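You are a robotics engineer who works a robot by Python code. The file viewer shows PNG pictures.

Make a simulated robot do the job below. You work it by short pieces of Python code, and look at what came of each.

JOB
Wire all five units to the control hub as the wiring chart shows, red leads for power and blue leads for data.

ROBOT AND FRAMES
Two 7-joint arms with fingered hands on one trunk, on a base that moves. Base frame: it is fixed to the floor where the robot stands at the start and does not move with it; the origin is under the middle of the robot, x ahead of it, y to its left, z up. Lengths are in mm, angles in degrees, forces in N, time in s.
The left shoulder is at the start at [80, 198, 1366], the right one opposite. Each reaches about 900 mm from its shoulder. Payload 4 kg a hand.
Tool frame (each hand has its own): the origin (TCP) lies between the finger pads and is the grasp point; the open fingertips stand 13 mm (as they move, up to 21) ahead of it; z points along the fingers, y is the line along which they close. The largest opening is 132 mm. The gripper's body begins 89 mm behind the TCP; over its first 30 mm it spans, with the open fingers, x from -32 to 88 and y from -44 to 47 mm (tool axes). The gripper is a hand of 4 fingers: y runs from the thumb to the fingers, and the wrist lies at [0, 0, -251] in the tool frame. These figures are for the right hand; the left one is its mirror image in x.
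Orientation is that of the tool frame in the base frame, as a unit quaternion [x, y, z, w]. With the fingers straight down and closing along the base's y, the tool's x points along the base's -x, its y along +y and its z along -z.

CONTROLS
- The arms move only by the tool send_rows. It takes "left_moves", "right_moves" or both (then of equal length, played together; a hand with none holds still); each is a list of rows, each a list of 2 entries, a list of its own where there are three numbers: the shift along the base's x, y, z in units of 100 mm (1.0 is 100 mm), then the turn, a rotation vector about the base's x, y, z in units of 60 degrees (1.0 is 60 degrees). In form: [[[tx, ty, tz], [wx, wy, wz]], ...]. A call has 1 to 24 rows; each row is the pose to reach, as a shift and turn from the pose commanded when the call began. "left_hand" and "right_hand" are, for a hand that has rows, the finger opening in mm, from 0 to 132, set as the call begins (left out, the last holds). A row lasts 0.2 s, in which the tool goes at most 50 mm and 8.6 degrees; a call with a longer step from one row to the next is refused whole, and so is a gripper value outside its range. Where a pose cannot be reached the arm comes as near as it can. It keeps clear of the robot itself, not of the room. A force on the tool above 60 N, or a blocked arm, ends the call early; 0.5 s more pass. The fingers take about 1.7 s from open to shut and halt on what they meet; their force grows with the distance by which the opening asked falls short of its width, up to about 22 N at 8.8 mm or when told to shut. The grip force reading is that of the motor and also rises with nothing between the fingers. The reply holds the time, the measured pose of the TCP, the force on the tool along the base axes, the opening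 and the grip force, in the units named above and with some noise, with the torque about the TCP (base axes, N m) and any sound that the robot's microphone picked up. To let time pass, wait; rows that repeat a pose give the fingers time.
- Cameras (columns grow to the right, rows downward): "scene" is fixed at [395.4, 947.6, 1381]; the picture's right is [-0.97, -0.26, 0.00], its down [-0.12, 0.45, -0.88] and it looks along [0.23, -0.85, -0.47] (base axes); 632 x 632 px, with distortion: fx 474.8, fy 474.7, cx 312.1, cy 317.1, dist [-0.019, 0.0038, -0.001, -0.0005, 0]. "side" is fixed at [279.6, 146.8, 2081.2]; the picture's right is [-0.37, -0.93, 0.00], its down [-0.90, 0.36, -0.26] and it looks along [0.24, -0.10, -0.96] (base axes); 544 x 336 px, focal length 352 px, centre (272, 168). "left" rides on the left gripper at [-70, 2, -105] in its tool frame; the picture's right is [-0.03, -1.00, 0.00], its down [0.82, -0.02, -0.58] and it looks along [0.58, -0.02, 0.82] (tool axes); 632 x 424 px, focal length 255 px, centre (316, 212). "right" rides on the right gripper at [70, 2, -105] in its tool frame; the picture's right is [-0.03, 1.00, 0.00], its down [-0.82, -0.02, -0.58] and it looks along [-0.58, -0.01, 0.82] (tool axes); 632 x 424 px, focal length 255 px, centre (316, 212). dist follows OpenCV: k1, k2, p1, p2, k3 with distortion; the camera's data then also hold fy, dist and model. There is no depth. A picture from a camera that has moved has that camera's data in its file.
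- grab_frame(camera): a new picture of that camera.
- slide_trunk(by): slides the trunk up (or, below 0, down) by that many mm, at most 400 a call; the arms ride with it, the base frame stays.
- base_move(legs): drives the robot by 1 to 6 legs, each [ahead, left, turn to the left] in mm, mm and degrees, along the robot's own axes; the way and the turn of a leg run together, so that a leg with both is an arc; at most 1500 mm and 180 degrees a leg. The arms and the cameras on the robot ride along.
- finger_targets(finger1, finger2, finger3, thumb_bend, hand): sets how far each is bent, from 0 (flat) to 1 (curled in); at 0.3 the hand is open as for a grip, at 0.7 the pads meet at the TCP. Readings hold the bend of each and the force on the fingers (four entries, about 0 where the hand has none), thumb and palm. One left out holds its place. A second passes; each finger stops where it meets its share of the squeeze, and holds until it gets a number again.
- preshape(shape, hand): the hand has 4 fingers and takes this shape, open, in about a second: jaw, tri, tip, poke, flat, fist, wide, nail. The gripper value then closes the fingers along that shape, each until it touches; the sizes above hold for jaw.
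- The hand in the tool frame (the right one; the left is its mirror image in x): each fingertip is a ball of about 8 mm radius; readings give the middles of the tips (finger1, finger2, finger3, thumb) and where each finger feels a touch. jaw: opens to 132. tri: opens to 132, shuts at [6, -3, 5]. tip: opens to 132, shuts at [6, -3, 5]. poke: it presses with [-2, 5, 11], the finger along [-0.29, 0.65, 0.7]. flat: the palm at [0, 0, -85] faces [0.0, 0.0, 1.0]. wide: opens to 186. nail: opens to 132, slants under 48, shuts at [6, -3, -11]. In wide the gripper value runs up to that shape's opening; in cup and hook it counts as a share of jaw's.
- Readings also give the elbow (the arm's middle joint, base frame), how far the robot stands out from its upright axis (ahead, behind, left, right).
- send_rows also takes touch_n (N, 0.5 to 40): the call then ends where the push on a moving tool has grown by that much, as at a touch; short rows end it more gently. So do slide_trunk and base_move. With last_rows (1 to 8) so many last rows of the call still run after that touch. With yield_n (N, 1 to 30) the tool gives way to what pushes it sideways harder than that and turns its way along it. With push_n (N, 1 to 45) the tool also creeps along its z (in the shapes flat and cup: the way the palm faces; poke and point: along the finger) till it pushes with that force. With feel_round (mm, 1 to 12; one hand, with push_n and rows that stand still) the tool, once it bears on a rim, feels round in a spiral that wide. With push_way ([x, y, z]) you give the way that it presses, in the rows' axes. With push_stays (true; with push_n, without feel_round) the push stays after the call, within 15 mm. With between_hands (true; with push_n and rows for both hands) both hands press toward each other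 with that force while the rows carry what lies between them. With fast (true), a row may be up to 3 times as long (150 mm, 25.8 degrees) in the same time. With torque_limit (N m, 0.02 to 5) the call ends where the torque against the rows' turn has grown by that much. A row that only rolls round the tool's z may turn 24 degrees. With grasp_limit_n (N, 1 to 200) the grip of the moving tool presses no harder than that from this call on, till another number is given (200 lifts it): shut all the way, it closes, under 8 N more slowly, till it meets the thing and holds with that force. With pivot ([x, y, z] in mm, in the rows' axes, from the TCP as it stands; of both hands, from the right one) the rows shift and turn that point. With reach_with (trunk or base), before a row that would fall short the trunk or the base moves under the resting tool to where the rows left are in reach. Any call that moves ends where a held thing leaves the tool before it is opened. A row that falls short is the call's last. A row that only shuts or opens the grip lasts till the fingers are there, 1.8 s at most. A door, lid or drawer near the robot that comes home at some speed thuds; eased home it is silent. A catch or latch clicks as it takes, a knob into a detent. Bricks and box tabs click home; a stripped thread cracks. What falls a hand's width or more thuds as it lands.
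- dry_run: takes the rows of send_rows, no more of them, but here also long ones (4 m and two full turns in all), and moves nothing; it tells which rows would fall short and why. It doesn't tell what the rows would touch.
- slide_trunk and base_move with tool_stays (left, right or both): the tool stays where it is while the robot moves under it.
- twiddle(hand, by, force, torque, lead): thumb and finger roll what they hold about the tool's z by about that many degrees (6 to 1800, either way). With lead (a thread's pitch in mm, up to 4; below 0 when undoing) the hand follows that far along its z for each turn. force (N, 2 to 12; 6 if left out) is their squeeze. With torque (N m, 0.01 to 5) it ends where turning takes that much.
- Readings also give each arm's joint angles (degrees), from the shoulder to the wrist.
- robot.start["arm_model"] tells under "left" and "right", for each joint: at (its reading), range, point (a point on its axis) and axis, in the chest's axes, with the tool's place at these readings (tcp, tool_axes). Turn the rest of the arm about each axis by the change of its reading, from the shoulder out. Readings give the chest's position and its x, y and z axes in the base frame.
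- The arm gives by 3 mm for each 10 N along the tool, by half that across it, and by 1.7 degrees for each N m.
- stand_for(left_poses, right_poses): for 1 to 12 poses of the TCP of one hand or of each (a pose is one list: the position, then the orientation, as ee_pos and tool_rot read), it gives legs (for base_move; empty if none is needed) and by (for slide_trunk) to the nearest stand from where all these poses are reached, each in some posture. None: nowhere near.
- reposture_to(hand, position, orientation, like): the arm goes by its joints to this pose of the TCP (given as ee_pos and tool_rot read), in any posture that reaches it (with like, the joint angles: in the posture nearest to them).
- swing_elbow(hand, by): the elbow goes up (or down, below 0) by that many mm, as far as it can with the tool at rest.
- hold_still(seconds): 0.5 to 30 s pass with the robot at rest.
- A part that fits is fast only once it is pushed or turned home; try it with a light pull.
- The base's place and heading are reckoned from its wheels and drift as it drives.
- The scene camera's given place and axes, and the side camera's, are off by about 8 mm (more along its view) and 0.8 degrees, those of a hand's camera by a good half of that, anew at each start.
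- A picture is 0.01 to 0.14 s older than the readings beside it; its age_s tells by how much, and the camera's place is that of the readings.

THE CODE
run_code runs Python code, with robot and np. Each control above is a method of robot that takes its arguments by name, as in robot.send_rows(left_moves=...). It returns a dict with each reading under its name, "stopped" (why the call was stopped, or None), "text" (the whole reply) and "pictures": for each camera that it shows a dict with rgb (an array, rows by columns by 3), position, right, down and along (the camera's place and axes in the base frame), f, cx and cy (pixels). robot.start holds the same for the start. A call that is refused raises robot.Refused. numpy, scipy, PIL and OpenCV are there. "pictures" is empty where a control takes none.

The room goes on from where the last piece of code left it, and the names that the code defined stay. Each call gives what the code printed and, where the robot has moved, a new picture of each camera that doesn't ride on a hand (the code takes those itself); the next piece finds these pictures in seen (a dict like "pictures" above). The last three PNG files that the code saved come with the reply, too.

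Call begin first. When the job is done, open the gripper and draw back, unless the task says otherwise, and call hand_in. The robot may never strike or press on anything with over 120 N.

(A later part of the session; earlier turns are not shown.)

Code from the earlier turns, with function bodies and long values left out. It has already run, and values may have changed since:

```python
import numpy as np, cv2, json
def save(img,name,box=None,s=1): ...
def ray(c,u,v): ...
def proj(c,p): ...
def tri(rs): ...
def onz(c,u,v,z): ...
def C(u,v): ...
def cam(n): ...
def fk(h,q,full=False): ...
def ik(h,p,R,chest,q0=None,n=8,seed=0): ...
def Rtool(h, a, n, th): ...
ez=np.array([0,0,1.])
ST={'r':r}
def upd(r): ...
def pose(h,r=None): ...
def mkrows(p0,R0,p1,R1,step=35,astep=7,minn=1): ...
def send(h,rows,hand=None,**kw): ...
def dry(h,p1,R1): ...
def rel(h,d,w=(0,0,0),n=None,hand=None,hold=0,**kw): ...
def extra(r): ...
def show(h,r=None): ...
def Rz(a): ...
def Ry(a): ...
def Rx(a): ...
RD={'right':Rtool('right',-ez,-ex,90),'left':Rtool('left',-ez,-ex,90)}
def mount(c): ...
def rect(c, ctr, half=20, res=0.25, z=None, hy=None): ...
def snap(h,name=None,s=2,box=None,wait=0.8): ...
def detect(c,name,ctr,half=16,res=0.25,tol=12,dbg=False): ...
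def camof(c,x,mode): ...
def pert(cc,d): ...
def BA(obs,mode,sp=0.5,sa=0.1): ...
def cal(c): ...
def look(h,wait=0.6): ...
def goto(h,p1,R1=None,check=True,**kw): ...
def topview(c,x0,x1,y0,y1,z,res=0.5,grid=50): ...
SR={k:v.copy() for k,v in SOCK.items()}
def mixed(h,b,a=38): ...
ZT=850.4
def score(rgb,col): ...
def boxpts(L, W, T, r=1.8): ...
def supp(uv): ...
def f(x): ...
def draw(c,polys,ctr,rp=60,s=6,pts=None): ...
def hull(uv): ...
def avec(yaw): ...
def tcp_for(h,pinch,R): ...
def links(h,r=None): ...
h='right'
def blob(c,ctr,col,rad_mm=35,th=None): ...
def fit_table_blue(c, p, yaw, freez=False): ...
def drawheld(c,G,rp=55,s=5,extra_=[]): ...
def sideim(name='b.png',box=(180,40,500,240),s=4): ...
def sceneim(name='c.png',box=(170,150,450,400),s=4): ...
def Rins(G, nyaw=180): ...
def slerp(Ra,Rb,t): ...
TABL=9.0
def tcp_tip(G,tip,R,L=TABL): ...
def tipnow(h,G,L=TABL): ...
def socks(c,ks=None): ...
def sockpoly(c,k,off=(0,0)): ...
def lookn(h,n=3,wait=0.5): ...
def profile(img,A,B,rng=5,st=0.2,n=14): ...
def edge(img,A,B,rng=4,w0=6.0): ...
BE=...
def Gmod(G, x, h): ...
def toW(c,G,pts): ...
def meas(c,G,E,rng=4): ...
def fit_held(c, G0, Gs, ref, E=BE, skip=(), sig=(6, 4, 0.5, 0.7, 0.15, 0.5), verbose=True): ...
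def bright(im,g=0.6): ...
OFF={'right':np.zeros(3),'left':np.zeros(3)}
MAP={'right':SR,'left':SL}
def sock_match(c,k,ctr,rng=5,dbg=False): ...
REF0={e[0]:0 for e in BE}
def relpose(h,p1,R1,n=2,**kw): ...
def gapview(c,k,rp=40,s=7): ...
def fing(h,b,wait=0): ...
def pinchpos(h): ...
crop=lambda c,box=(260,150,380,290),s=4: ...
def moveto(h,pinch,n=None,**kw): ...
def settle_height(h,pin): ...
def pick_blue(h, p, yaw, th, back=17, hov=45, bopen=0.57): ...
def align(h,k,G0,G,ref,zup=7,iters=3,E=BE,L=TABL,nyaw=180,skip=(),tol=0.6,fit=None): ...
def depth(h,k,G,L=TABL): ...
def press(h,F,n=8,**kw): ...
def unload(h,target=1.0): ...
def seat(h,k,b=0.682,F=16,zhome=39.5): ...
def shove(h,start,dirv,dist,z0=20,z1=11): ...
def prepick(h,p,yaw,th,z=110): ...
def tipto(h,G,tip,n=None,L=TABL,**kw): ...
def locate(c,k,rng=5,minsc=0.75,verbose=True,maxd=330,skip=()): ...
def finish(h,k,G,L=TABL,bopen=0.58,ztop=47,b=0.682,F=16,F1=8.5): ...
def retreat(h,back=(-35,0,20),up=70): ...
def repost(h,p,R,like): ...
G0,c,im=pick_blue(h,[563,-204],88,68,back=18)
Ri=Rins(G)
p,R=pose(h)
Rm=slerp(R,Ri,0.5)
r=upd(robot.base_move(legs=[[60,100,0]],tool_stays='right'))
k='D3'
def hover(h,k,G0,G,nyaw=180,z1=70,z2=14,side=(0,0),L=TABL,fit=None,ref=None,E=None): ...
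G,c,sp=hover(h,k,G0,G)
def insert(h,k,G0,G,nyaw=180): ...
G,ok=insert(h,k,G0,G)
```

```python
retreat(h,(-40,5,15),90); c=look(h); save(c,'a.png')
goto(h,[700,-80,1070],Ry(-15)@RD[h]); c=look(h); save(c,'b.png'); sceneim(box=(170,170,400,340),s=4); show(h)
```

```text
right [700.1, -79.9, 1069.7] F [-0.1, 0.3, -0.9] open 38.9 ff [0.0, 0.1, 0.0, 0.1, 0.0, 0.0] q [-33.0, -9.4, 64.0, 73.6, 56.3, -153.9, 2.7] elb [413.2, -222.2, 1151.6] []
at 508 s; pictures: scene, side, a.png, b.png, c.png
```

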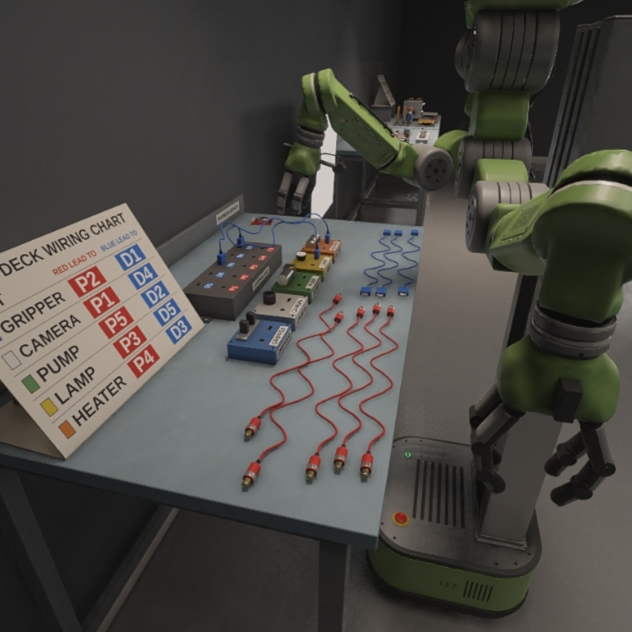

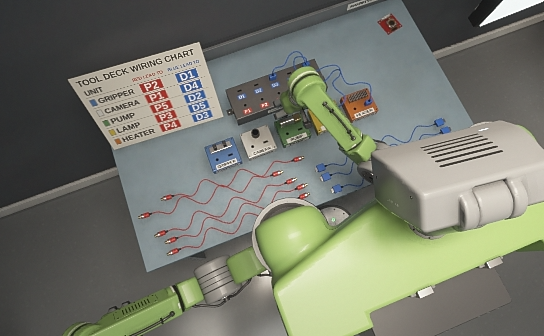

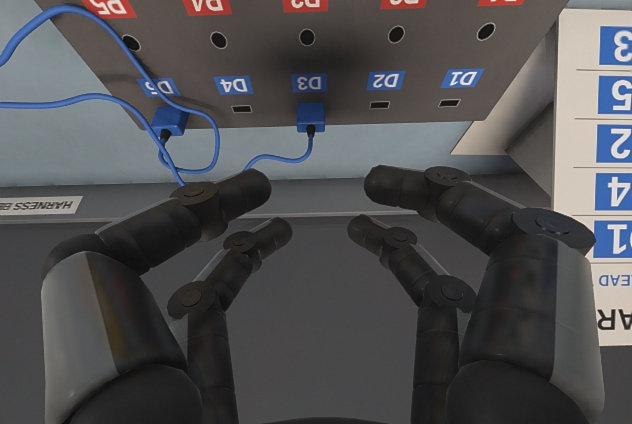

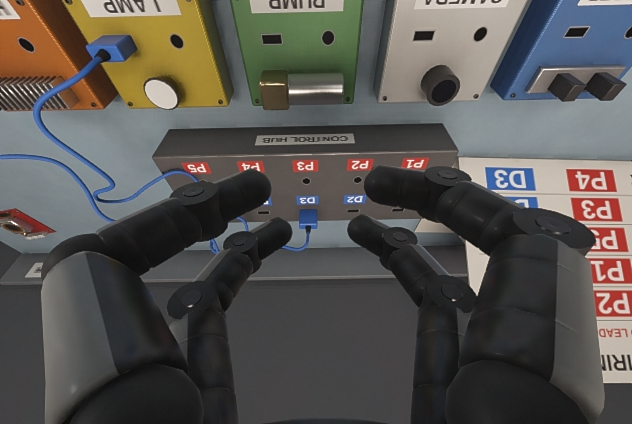

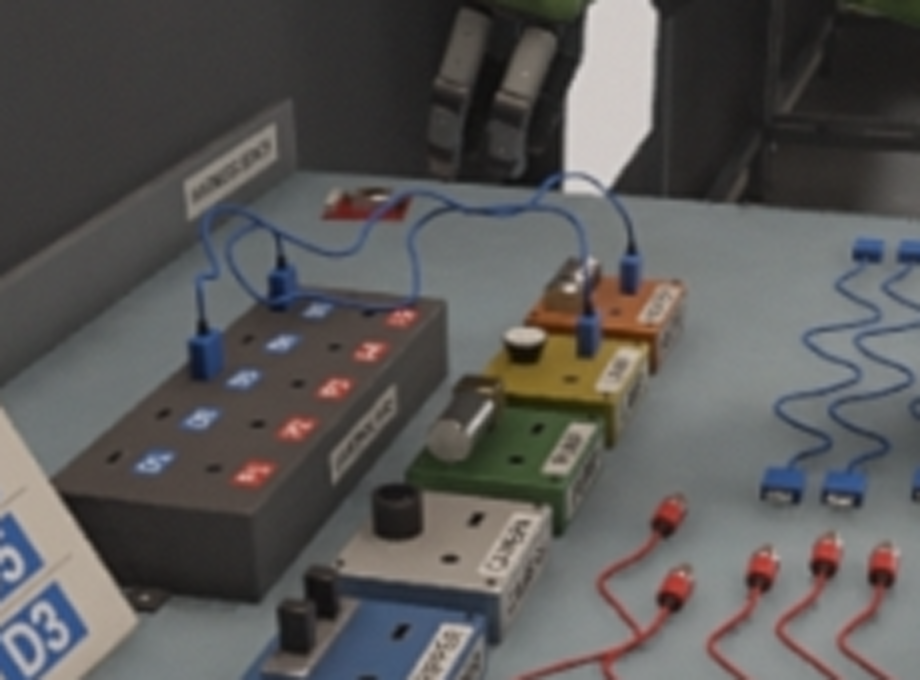

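```python
def base_to(x,y,stay=None):
    bx,by,bh=ST['r']['robot x, y, heading']; d=Rz(-bh)@np.array([x-bx,y-by,0])
    kw={'tool_stays':stay} if stay else {}
    r=upd(robot.base_move(legs=[[float(d[0]),float(d[1]),float(-bh if abs(bh)>0.6 else 0)]],**kw)); print('base',r['robot x, y, heading'],r['stopped'],extra(r))
base_to(120,-180); fing(h,0.685)
goto(h,tcp_for(h,[530,-137,930],RD[h]),RD[h]); c=look(h); show(h)
sp,sy,ob=locate(c,'pumpD',rng=12); 
s3,y3,im=fit_table_blue(c,[527,-137],90); s4,y4,im=fit_table_blue(c,[490,-141],90); save(c,'a.png')
```

```text
base [121.2, -183.4, -0.7] None []
right [513.1, -137.7, 936.3] F [0.2, -0.2, 0.5] open 38.8 ff [0.0, 0.0, 0.0, 0.1, 0.0, 0.0] q [-38.2, -14.8, 54.7, 70.0, 54.8, -141.5, 2.6] elb [274.9, -321.9, 1117.9] []
sock pumpD off [-0.7   0.45  0.23 -0.27] [('pumpP', 0.95), ('pumpD', 0.89), ('P3', 0.91), ('lampP', 0.97), ('P4', 0.94), ('P5', 0.81)] res 0.5
plug [ 527.2 -121.7  856.4] yaw 89.7 off 0.43 rms 0.19
plug [ 490.03 -125.39  856.4 ] yaw 89.3 off -0.01 rms 0.3
at 514 s; pictures: scene, side, a.png
```

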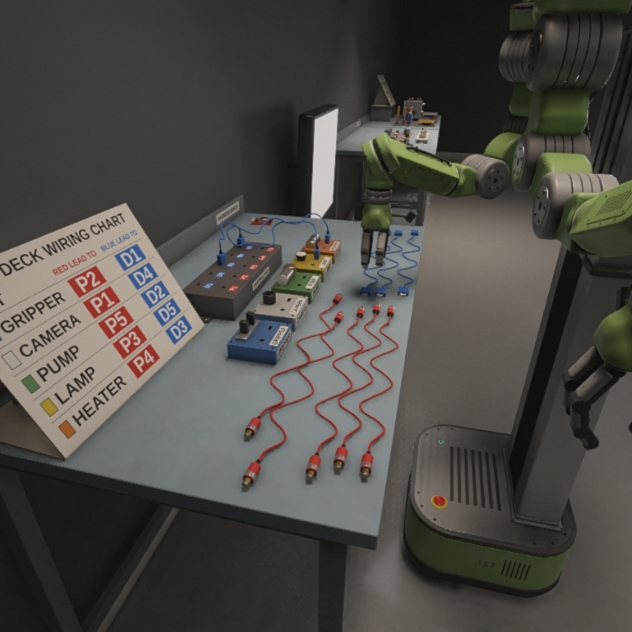

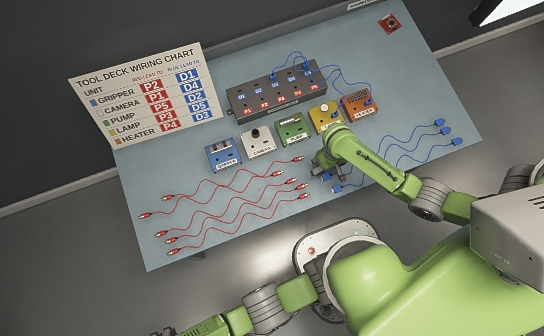

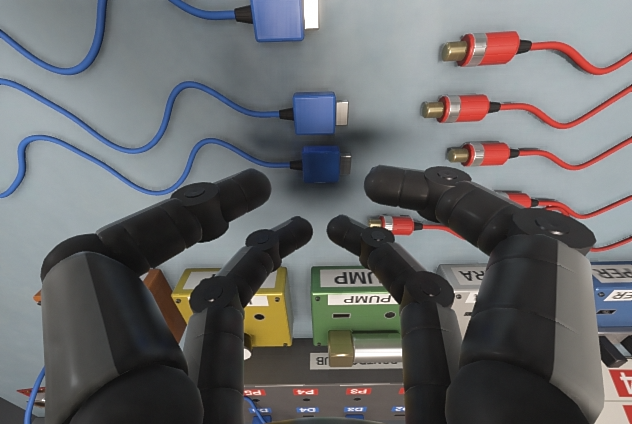

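```python
OFF[h]=sp-SR['pumpD']
shove(h,[508.6,-141],[1,0],42); moveto(h,pinchpos(h)+[20,0,0]); fing(h,0.57,0.3); c=look(h); save(topview(c,460,660,-240,-60,860,0.4),'a.png')
s3,y3,im=fit_table_blue(c,[570,-137],80)
```

```text
shoved to [ 549.03 -140.17  860.71] [0.1, 0.0, 0.1, 0.1, 0.1, 0.0]
Traceback (most recent call last):
  File "code72", line 3, in <module>
    shove(h,[508.6,-141],[1,0],42); moveto(h,pinchpos(h)+[20,0,0]); fing(h,0.57,0.3); c=look(h); save(topview(c,460,660,-240,-60,860,0.4),'a.png')
                                                                    ~~~~^^^^^^^^^^^^
  File "code43", line 5, in fing
    if wait: r=upd(robot.hold_still(seconds=wait))
                   ~~~~~~~~~~~~~~~~^^^^^^^^^^^^^^
Refused: 0.3 is not a number from 0.5 to 30
at 524 s; pictures: scene, side
```

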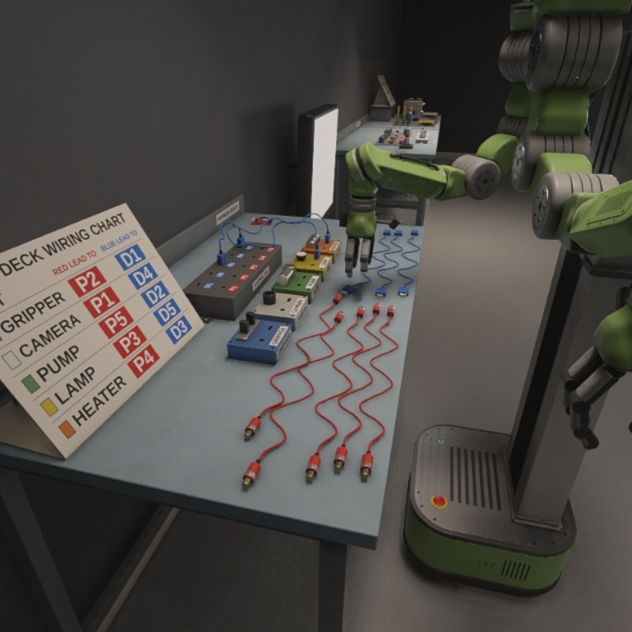

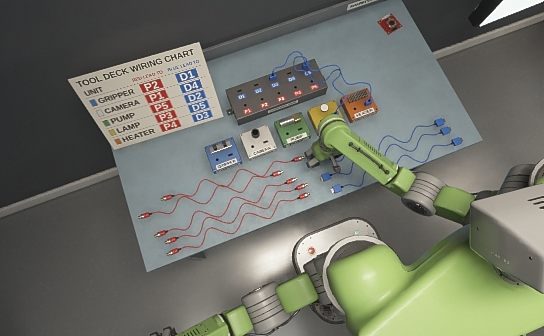

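```python
c=look(h); save(topview(c,460,660,-240,-60,860,0.4),'a.png')
s3,y3,im=fit_table_blue(c,[570,-137],80)
```

```text
plug [ 574.76 -123.13  856.4 ] yaw 69.0 off 0.1 rms 0.3
at 524 s; pictures: scene, side, a.png
```

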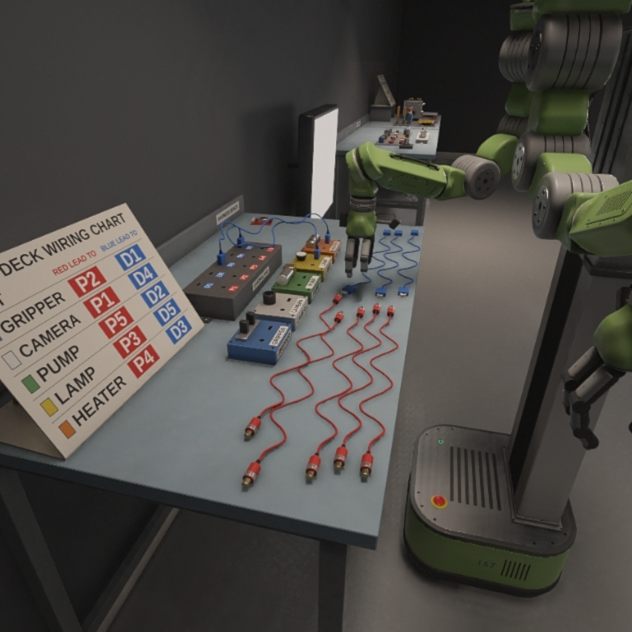

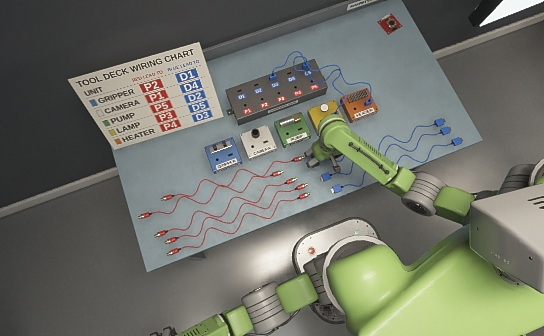

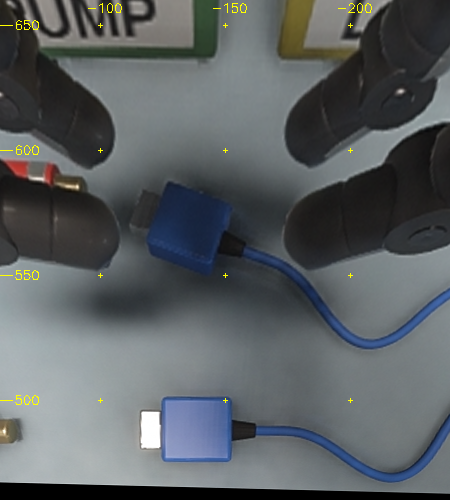

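```python
pm=s3-14*avec(y3); moveto(h,pinchpos(h)+[0,0,50]); prepick(h,pm,y3,62)
G0,c,im=pick_blue(h,pm,y3,62,back=18); G=G0; show(h)
moveto(h,pinchpos(h)+[0,0,60]); Ri=Rins(G); p,R=pose(h)
Rm=slerp(R,Ri,0.55); goto(h,tcp_tip(G,[610,-40,960],Rm),Rm,step=20)
k='camD'; G,c,sp=hover(h,k,G0,G); show(h); save(c,'a.png'); sideim(s=3)
```

```text
plug [ 575.88 -123.56  856.4 ] yaw 69.5 off -0.21 rms 0.25
plug [ 576.6  -121.88  856.4 ] yaw 69.2 off -0.11 rms 0.28
pinch height 9.4 ff [0.1, 0.1] off xy [-1.21 -0.69]
grip [7.1, 7.1] [[-17.9, 17.7, 3.8], [-18.0, -18.7, 3.3]] [0.04, -0.04, -0.16]
plug [ 574.31 -124.75  856.4 ] yaw 69.5 off 0.01 rms 0.42
right [570.4, -135.7, 878.0] F [-0.7, -0.5, -0.2] open 38.9 ff [0.0, 7.1, 7.1, 0.1, 0.0, 0.0] q [-7.2, -29.0, 45.6, 62.7, 83.9, -71.9, 22.9] elb [201.2, -378.8, 1088.8] []
sock camD off [ 0.04  0.93  0.59 -0.24] [('gripP', 0.94), ('gripD', 0.94), ('camP', 0.99), ('camD', 0.98), ('pumpP', 0.96), ('pumpD', 0.96), ('P3', 0.89), ('D4', 0.84)] res 0.5
held: pitch,yaw,ax,lat,nrm,roll [ 2.96 -0.39 -0.08  0.01  0.04 -0.02] res [-0.   0.4 -0.6 -0.1  0.1 -0.1  0.3 -0.2 -0.1  0.1  1.  -1. ]
sock camD off [ 0.23  1.25  0.08 -0.33] [('gripD', 0.88), ('P1', 0.89), ('camD', 0.9), ('P2', 0.92), ('pumpD', 0.94), ('P4', 0.87), ('D4', 0.85)] res 0.4
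held: pitch,yaw,ax,lat,nrm,roll [ 2.73 -1.14 -0.21 -0.11  0.06 -0.03] res [-0.   0.7 -0.7 -0.   1.4 -0.2  0.   0.  -0.1  0.1  1.  -0.7]
[ 0.77  0.57 14.36] [0.3, 0.02, 0.4]
right [663.2, 18.5, 920.0] F [0.2, 0.1, 0.0] open 38.9 ff [0.1, 7.2, 7.2, 0.1, 0.0, 0.0] q [-50.4, 19.4, 32.6, 41.9, 1.9, -88.6, -11.5] elb [336.3, -215.6, 1149.6] []
at 549 s; pictures: scene, side, a.png, b.png
```

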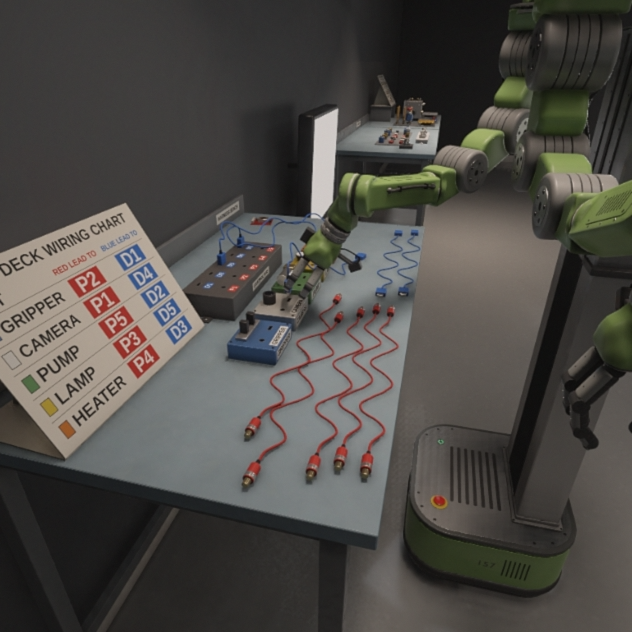

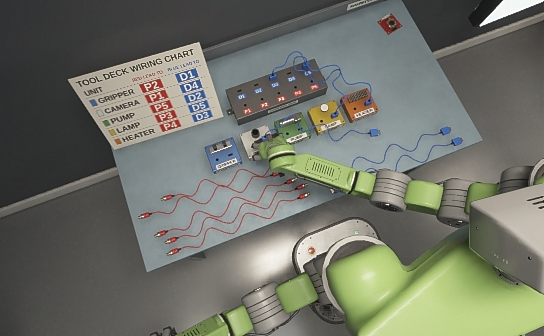

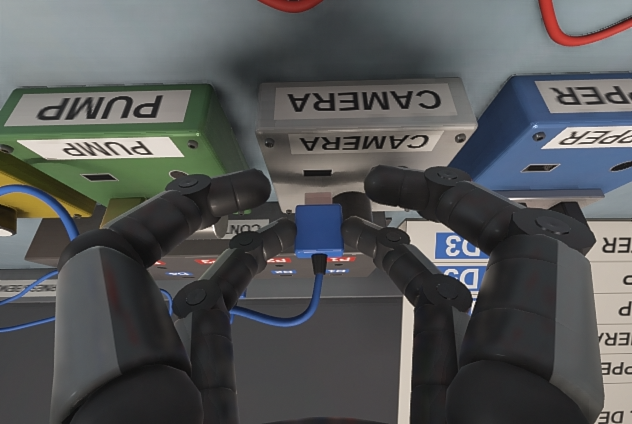

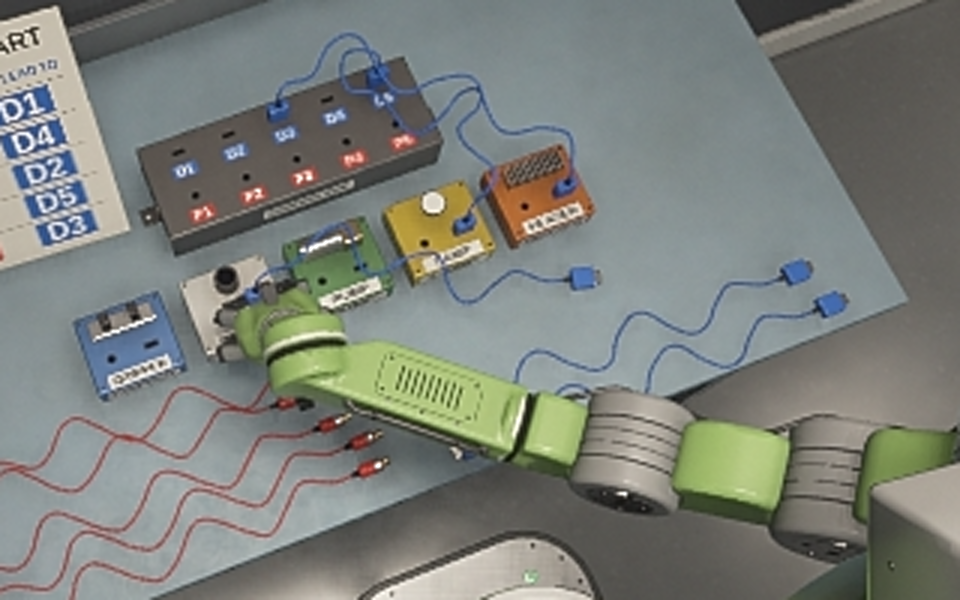

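```python
G,ok=insert(h,k,G0,G)
if ok:
    retreat(h,(-40,5,15),70)
    goto(h,[600,-330,1030],Ry(-5)@RD[h]); c=look(h); save(topview(c,470,760,-480,-160,858,0.5),'c.png'); show(h)
```

```text
held: pitch,yaw,ax,lat,nrm,roll [ 2.79 -1.17 -0.23 -0.12  0.06 -0.02] res [-0.   0.8 -0.6 -0.   1.4 -0.2 -0.  -0.  -0.1  0.1  1.  -0.6]
  err [ 0.63  0.62 14.45] angle 0.84 n ['gripD', 'P1', 'D1', 'camD', 'P2', 'pumpD', 'P4', 'D4']
held: pitch,yaw,ax,lat,nrm,roll [ 3.51 -0.8  -0.18 -0.07  0.07 -0.09] res [-0.   0.6 -0.2  0.   0.3 -0.1 -0.   0.2 -0.2  0.   1.1 -1. ]
  err [ 0.23 -0.09  6.68] angle 0.66 n ['gripD', 'P1', 'D1', 'camD', 'P2', 'D2', 'pumpD', 'P4']
  press 5 None []
  tip-sock [-0.01  0.14 -2.93] F [-1.16, -0.05, 4.67] ff [0.0, 8.3, 8.3, 0.0, 0.0, 0.0] n 7
  press 8.5 None []
  tip-sock [-0.14  0.19 -5.53] F [-1.39, 0.46, 7.48] ff [0.1, 8.8, 8.7, 0.1, 0.1, 0.1] n 5
  over top [ 0.03  0.73 47.32]
  tips [[-18.1, 11.1, 6.1], [-17.4, -11.9, 5.3]] [0.1, 0.0]
  press 5 None []
  press 16 None ['heard: snap']
  pinch-sock [ 0.42  2.   38.38] F [-1.31, -0.94, 15.74] [0.1, 6.2, 10.8, 0.0, 0.1, 0.1] ['heard: snap']
STOPPED stopped in row 2 (right hand): the held thing left the tool; the commanded pose is now the measured one
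seated True
right [600.9, -329.2, 1029.4] F [0.2, 0.9, 0.1] open 39.1 ff [0.1, 0.0, 0.1, 0.0, 0.0, 0.1] q [-7.7, -24.2, 82.0, 59.7, 58.9, -147.0, -23.5] elb [291.8, -371.1, 1170.3] []
at 581 s; pictures: scene, side, b.png, a.png, c.png
```

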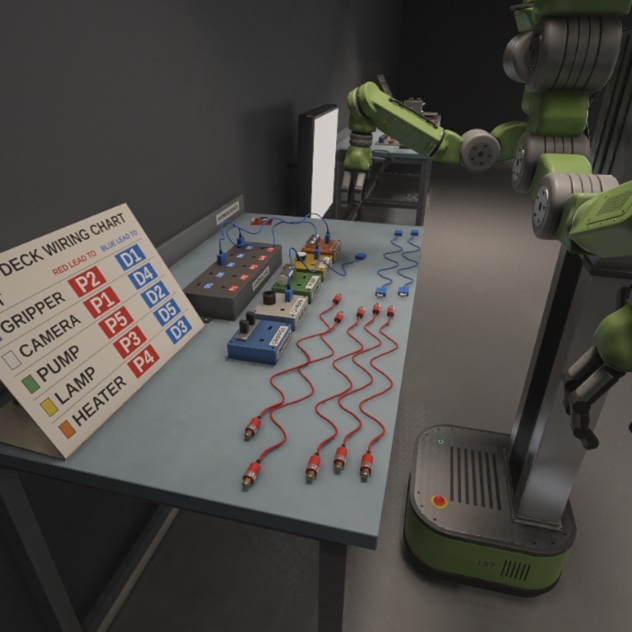

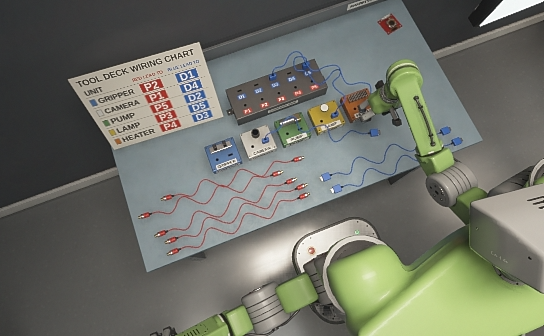

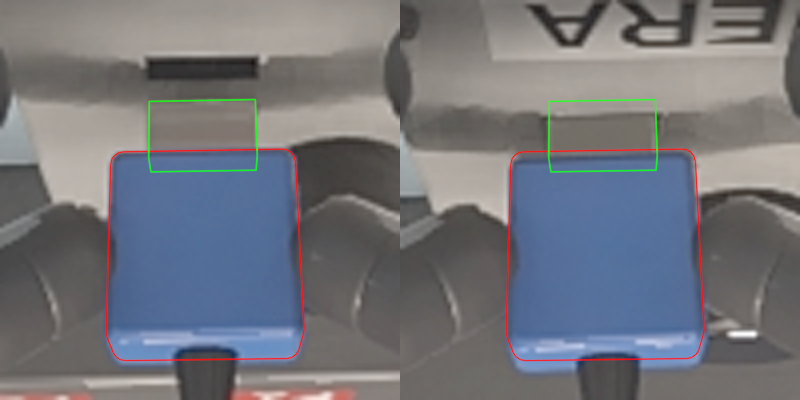

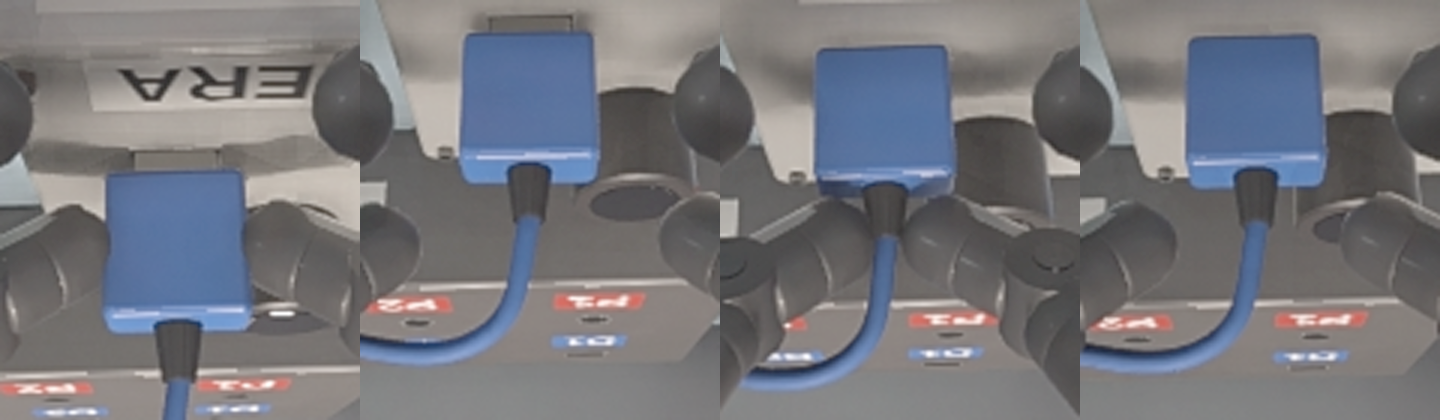

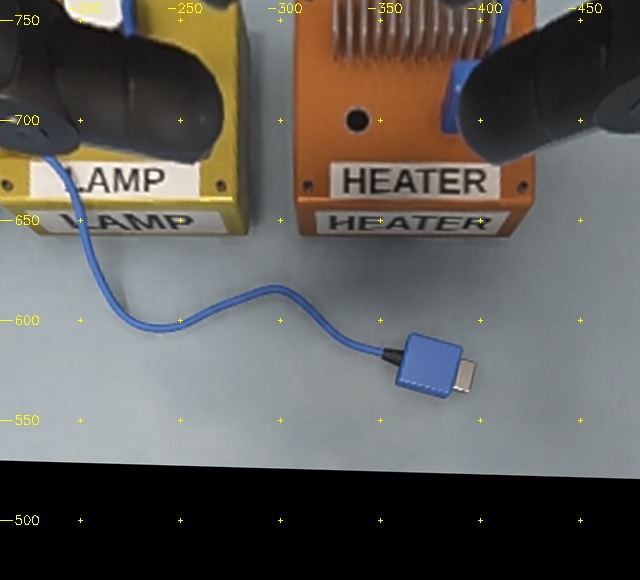

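```python
ct=cal(dict(h='right',tp=np.zeros(3),tR=np.eye(3),rgb=None))
for nm,(u,v) in dict(d1=(447,487),d2=(830,477),m1=(352,603),m2=(932,592),dA1=(380,376),dA2=(893,349),mA=(1105,450)).items():
    o_,d_=ray(ct,u/2,v/2); X0=27 if 'A' in nm else -9; print(nm,o_+d_*(X0-o_[0])/d_[0])
s,yaw,im=fit_table_blue(c,[577,-375],-103)
```

```text
d1 [ -9.   -44.3  -13.19]
d2 [ -9.    44.26 -13.03]
m1 [ -9.   -52.78 -44.1 ]
m2 [ -9.    52.44 -44.46]
dA1 [ 27.   -44.24 -24.13]
dA2 [ 27.    46.41 -19.51]
mA [ 27.    61.55 -49.26]
plug [ 573.7  -387.97  856.4 ] yaw -105.3 off -0.17 rms 0.24
at 581 s; pictures: none, as the robot has not moved
```

```python
def restage(h,G,p,yaw,th,col='b'):
    moveto(h,pinchpos(h)+[0,0,4])
    Rn=Rtool(h,avec(yaw),ez,th); goto(h,tcp_for(h,[p[0],p[1],ZT+14],Rn),Rn,step=15,astep=6)
    moveto(h,np.r_[p,ZT+9.7],touch_n=2); fing(h,0.56); moveto(h,pinchpos(h)+[0,0,35])
pm=s-14*avec(yaw)
print(dry(h,tcp_for(h,[pm[0],pm[1],ZT+100],Rtool(h,avec(yaw),ez,5)),Rtool(h,avec(yaw),ez,5))['text'][:200])
Rq=Rtool(h,avec(-70),ez,68); print(dry(h,tcp_for(h,[530,-345,ZT+10],Rq),Rq)['text'][:300])
```

```text
every row is in reach
right fingertips at the last pose, as now bent (base frame): [[542.0, -400.0, 970.0], [555.0, -368.0, 951.0], [599.0, -380.0, 951.0], [594.0, -414.0, 970.0]]
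every row is in reach
right fingertips at the last pose, as now bent (base frame): [[504.0, -352.0, 900.0], [508.0, -352.0, 861.0], [551.0, -336.0, 861.0], [555.0, -334.0, 900.0]]
at 581 s; pictures: scene, side
```

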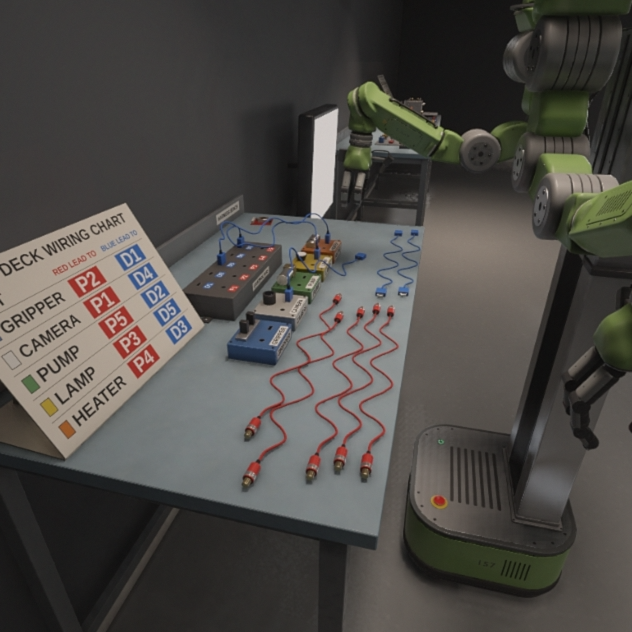

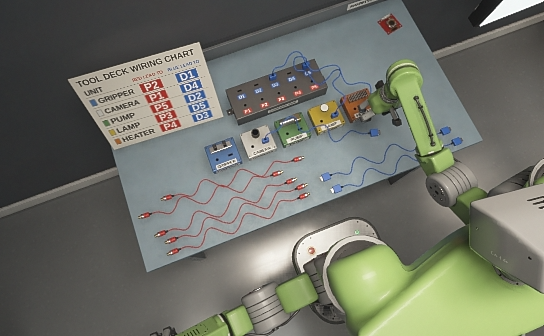

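```python
base_to(130,0,stay='right')
Rn=Rtool(h,avec(yaw),ez,5); goto(h,tcp_for(h,[pm[0]-10,pm[1],ZT+110],Rn),Rn); c=look(h); s,yaw,im=fit_table_blue(c,pm,yaw); pm=s-14*avec(yaw)
sp,sy,ob=locate(c,'heatP',rng=12)
G,c,im=pick_blue(h,pm,yaw,5,back=15,bopen=0.58)
restage(h,G,[528,-340],-72,5); c=look(h); s,yaw,im=fit_table_blue(c,[528,-342],-85); save(c,'a.png'); show(h)
```

```text
base [130.8, 2.5, 0.1] None []
plug [ 573.08 -390.2   856.4 ] yaw -105.4 off -0.09 rms 0.22
sock heatP off [-2.54 -2.46 -0.22 -0.23] [('pumpD', 0.95), ('lampP', 0.97), ('heatP', 0.8)] res 0.3
plug [ 572.61 -390.48  856.4 ] yaw -106.3 off -0.1 rms 0.31
plug [ 572.67 -389.26  856.4 ] yaw -105.7 off -0.13 rms 0.33
pinch height 10.2 ff [0.0, 0.0] off xy [ 1.16 -0.19]
grip [7.0, 6.9] [[-17.2, 19.1, 3.8], [-17.6, -18.5, 4.2]] [-0.1, 0.03, 0.03]
plug [ 573.77 -388.64  856.4 ] yaw -105.9 off 0.49 rms 0.38
plug [ 528.18 -355.27  856.4 ] yaw -87.0 off -0.29 rms 0.24
right [534.1, -356.7, 900.5] F [-0.7, 0.1, 0.0] open 39.0 ff [0.0, 0.0, 0.0, 0.0, 0.1, 0.0] q [24.3, -14.1, 36.1, 92.1, 53.2, -143.9, -166.3] elb [260.3, -219.2, 1059.2] []
at 603 s; pictures: scene, side, a.png
```

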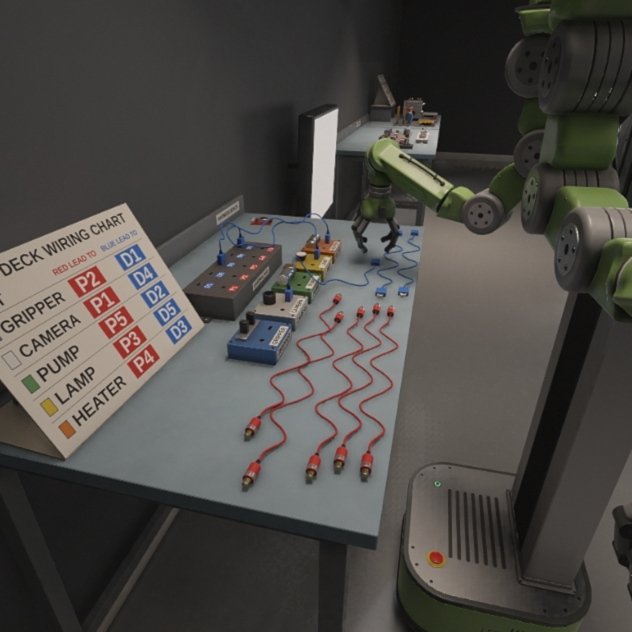

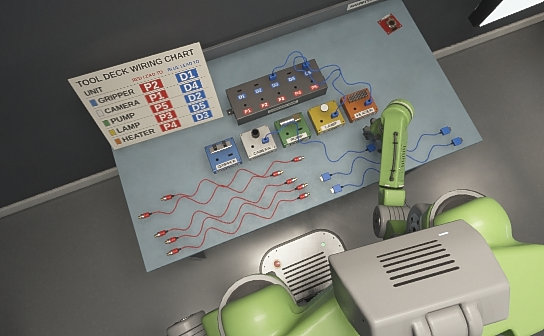

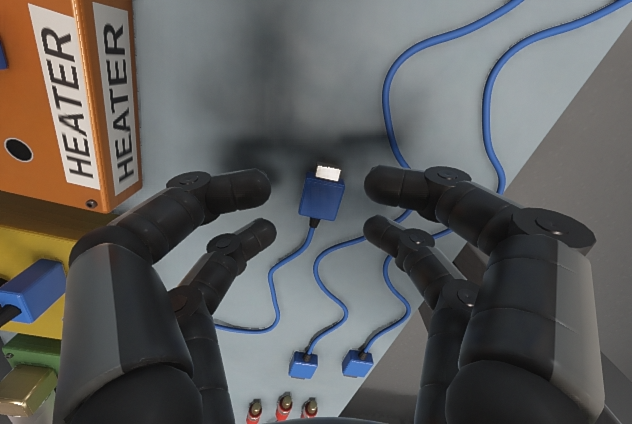

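```python
OFF[h]=sp-SR['heatP']; pm=s-14*avec(yaw)
goto(h,[560,-330,1080],Rz(-25)@pose(h)[1]); 
Rn=Rtool(h,avec(yaw),ez,55)
repost(h,[540,-350,1090],Rn,[0,-20,60,70,90,110,-40])
prepick(h,pm,yaw,67)
G0,c,im=pick_blue(h,pm,yaw,67,back=18); G=G0; show(h); print(links(h)); save(im,'a.png')
```

```text
Traceback (most recent call last):
  File "code79", line 3, in <module>
    goto(h,[560,-330,1080],Rz(-25)@pose(h)[1]);
    ~~~~^^^^^^^^^^^^^^^^^^^^^^^^^^^^^^^^^^^^^^
  File "code14", line 16, in goto
    if not t.startswith('every'): raise RuntimeError('dry: '+t)
                                  ^^^^^^^^^^^^^^^^^^^^^^^^^^^^^
RuntimeError: dry: right hand would fall short: row 4 (row 4: joint 3, 6 at its end (1 is at the shoulder); short by 31.0 mm and 4.0 degrees; the last pose is in reach with the trunk moved by 50.0 mm; with reach_with the robot looks for a place from which the rows are in reach)
right fingertips at the last pose, as now bent (base frame): [[530.0, -343.0, 1093.0], [531.0, -308.0, 1074.0], [592.0, -316.0, 1074.0], [584.0, -350.0, 1093.0]]
at 603 s; pictures: scene, side
```

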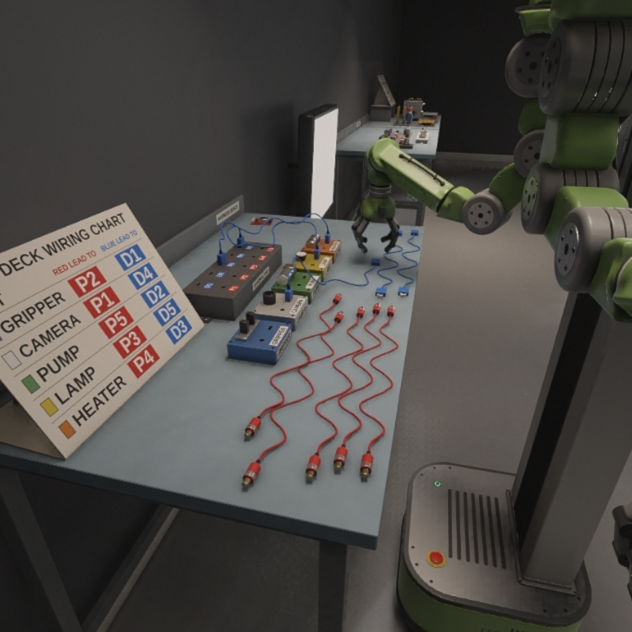

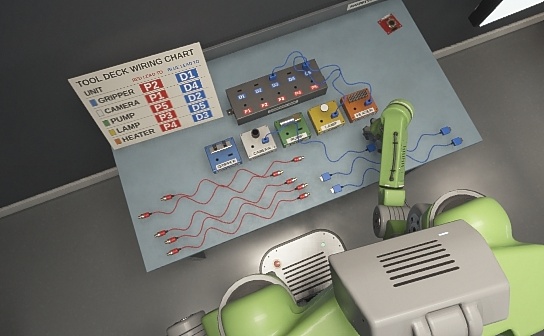

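```python
moveto(h,pinchpos(h)+[0,0,70]); goto(h,[590,-350,1085],Ry(-35)@Rz(40)@RD[h]); show(h)
Rn=Rtool(h,avec(yaw),ez,55)
repost(h,[540,-350,1090],Rn,[0,-20,60,70,90,110,-40])
prepick(h,pm,yaw,67)
G0,c,im=pick_blue(h,pm,yaw,67,back=18); G=G0; show(h); print(links(h)); save(im,'a.png')
```

```text
right [589.8, -350.9, 1084.3] F [0.1, 0.3, 0.8] open 39.0 ff [0.0, 0.0, 0.0, 0.0, 0.0, 0.1] q [33.7, -34.0, 68.9, 96.9, 63.4, -126.1, -110.4] elb [236.9, -210.4, 1112.4] []
ik (np.float64(0.0), 20, array([ -9., -35.,  75.,  78.,  65., 141., -75.]))
right [540.4, -349.2, 1090.4] F [-0.6, 0.8, -0.6] open 39.0 ff [0.0, 0.0, 0.1, 0.1, 0.1, 0.0] q [-8.7, -23.5, 51.2, 93.5, 60.8, 145.4, -81.7] elb [253.5, -189.8, 1107.8] []
plug [ 528.69 -354.79  856.4 ] yaw -86.9 off -0.25 rms 0.23
plug [ 527.69 -355.17  856.4 ] yaw -86.8 off -0.17 rms 0.25
pinch height 9.8 ff [0.0, 0.0] off xy [ 1.57 -1.42]
grip [7.1, 7.1] [[-18.1, 19.4, 3.7], [-17.9, -19.3, 3.5]] [0.14, -0.66, -0.1]
plug [ 528.77 -354.78  856.4 ] yaw -87.1 off 0.06 rms 0.44
right [528.4, -341.0, 878.7] F [0.2, 0.1, -0.5] open 39.0 ff [0.1, 7.1, 7.1, 0.1, 0.0, 0.0] q [-15.5, -11.5, 18.4, 72.7, 74.0, 119.8, -26.5] elb [229.1, -188.7, 1069.0] []
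[[ 177. -203. 1229.]
 [ 231. -188. 1066.]
 [ 317. -164. 1013.]
 [ 514. -109.  976.]
 [ 518. -174.  949.]]
at 622 s; pictures: scene, side, a.png
```

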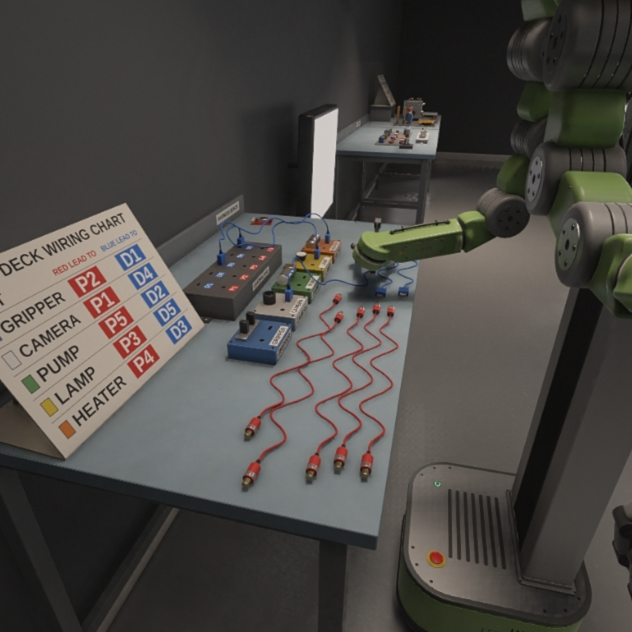

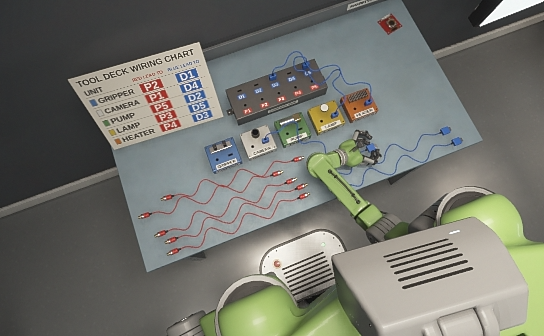

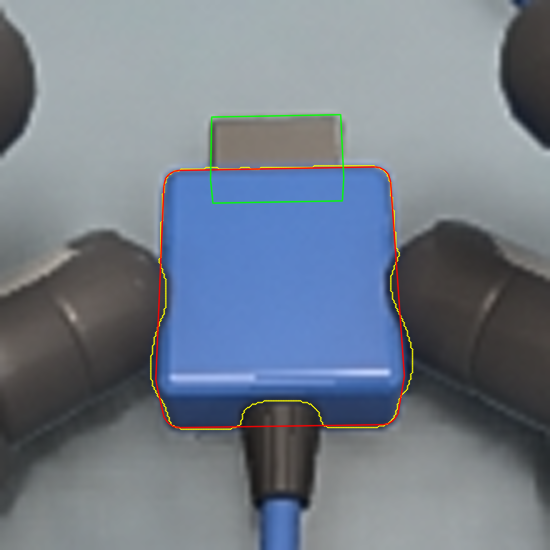

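```python
moveto(h,pinchpos(h)+[0,5,60]); Ri=Rins(G); p,R=pose(h)
Rm=slerp(R,Ri,0.5); goto(h,tcp_tip(G,[590,-260,1020],Rm),Rm,step=25)
goto(h,tcp_tip(G,[700,-160,1070],Ri),Ri,step=25); base_to(215,-30,stay='right')
goto(h,tcp_tip(G,[830,-150,1010],Ri),Ri,step=20); c=lookn(h,1); save(c,'a.png'); sceneim(box=(170,130,400,340),s=3); sideim(s=3); G=fit_held(c,G0,G,REF0); show(h)
```

```text
base [211.3, -27.4, 0.2] None []
held: pitch,yaw,ax,lat,nrm,roll [2.69 1.07 0.08 0.11 0.03 0.05] res [ 0.1  0.2 -0.7 -0.3  0.1 -0.1  1.  -0.   0.  -0.   1.  -1.2]
right [810.1, -150.4, 1032.5] F [-0.1, 0.5, -0.2] open 39.0 ff [0.1, 7.2, 7.2, 0.1, 0.1, 0.0] q [-10.5, 5.8, 35.2, 83.8, 129.3, 128.5, 52.2] elb [445.0, -201.2, 1118.8] []
at 635 s; pictures: scene, side, a.png, c.png, b.png
```

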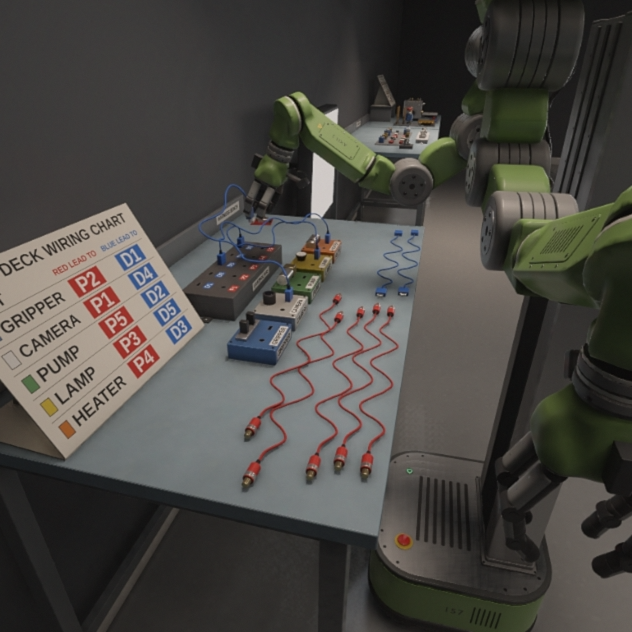

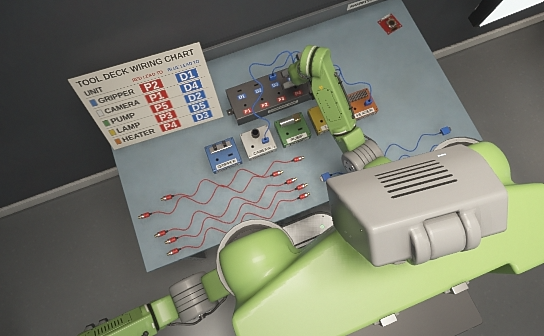

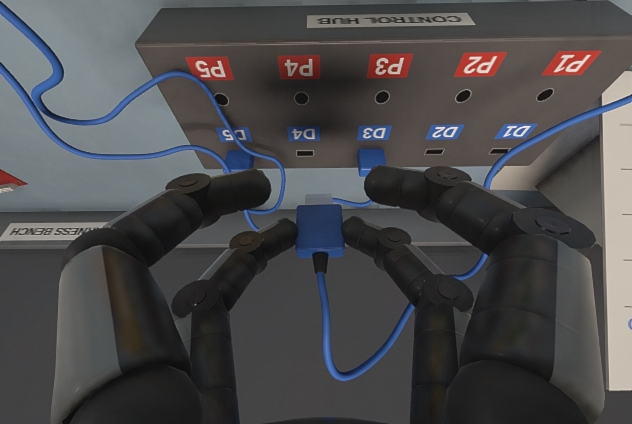

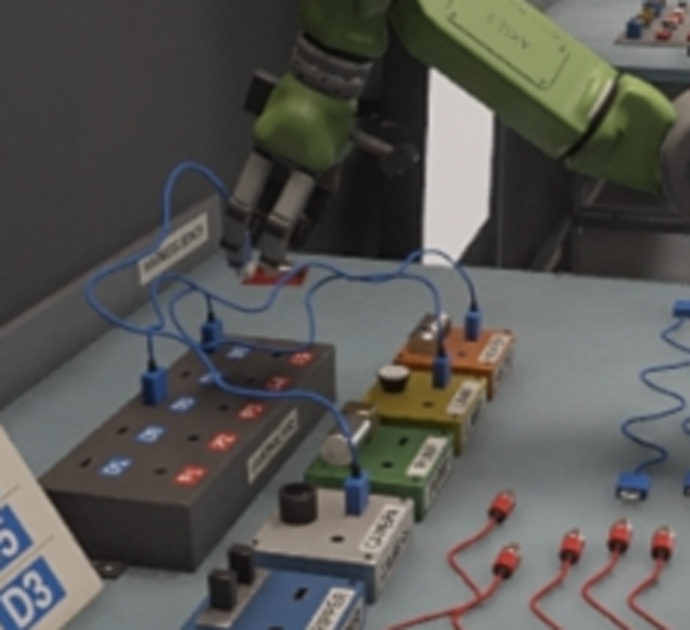

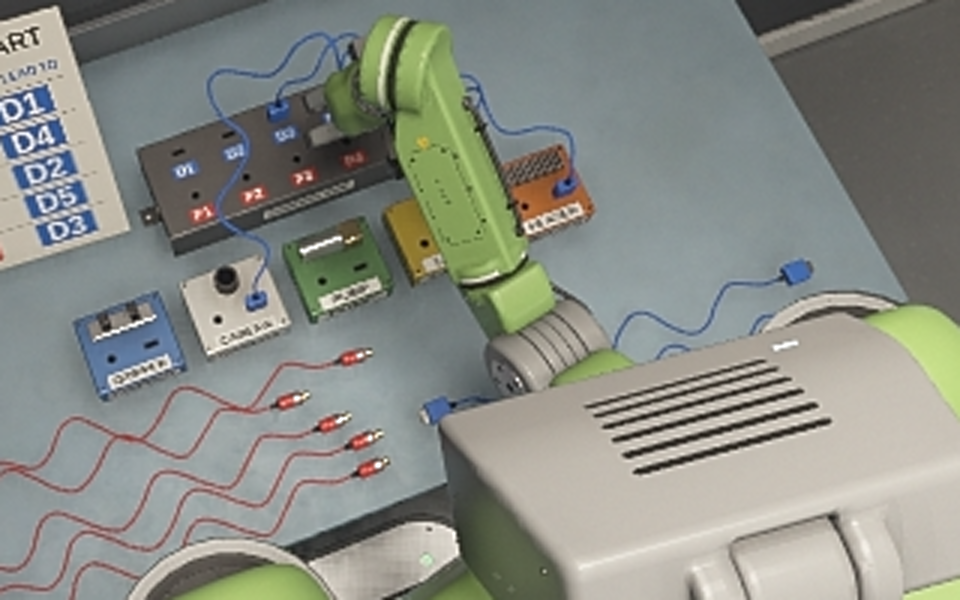

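```python
k='D4'; G,c,sp=hover(h,k,G0,G,z1=28,z2=14,side=(-38,0)); show(h); save(c,'a.png',s=1.5); sceneim(box=(170,150,400,340),s=3)
```

```text
sock D4 off [-1.37 -4.76 -0.76 -0.44] [('P2', 0.85), ('P3', 0.93), ('P4', 0.92), ('D4', 0.5), ('P5', 0.76)] res 0.4
held: pitch,yaw,ax,lat,nrm,roll [ 8.81  0.99 -0.47  0.1   0.06  0.05] res [-0.1  0.5 -0.2 -0.2  0.   0.   0.6 -0.2 -0.2  0.3  0.5 -0.8]
sock D4 off [-1.07 -5.25 -0.59 -0.43] [('D2', 0.89), ('P3', 0.95), ('P4', 0.91), ('D4', 0.87)] res 0.6
held: pitch,yaw,ax,lat,nrm,roll [ 4.26  0.53 -0.46  0.04  0.01 -0.08] res [-0.1 -0.1 -0.1 -0.9  0.9  0.5 -0.  -0.2 -0.1  0.1  0.3  0. ]
[ 2.06  0.   14.25] [0.14, 0.05, 0.01]
right [873.7, -165.2, 942.9] F [-0.8, -0.6, -1.3] open 39.0 ff [0.0, 7.0, 7.2, 0.0, 0.1, 0.0] q [-7.7, 12.1, 18.0, 77.5, 149.0, 91.1, 71.3] elb [441.7, -207.9, 1099.3] []
at 639 s; pictures: scene, side, a.png, c.png
```

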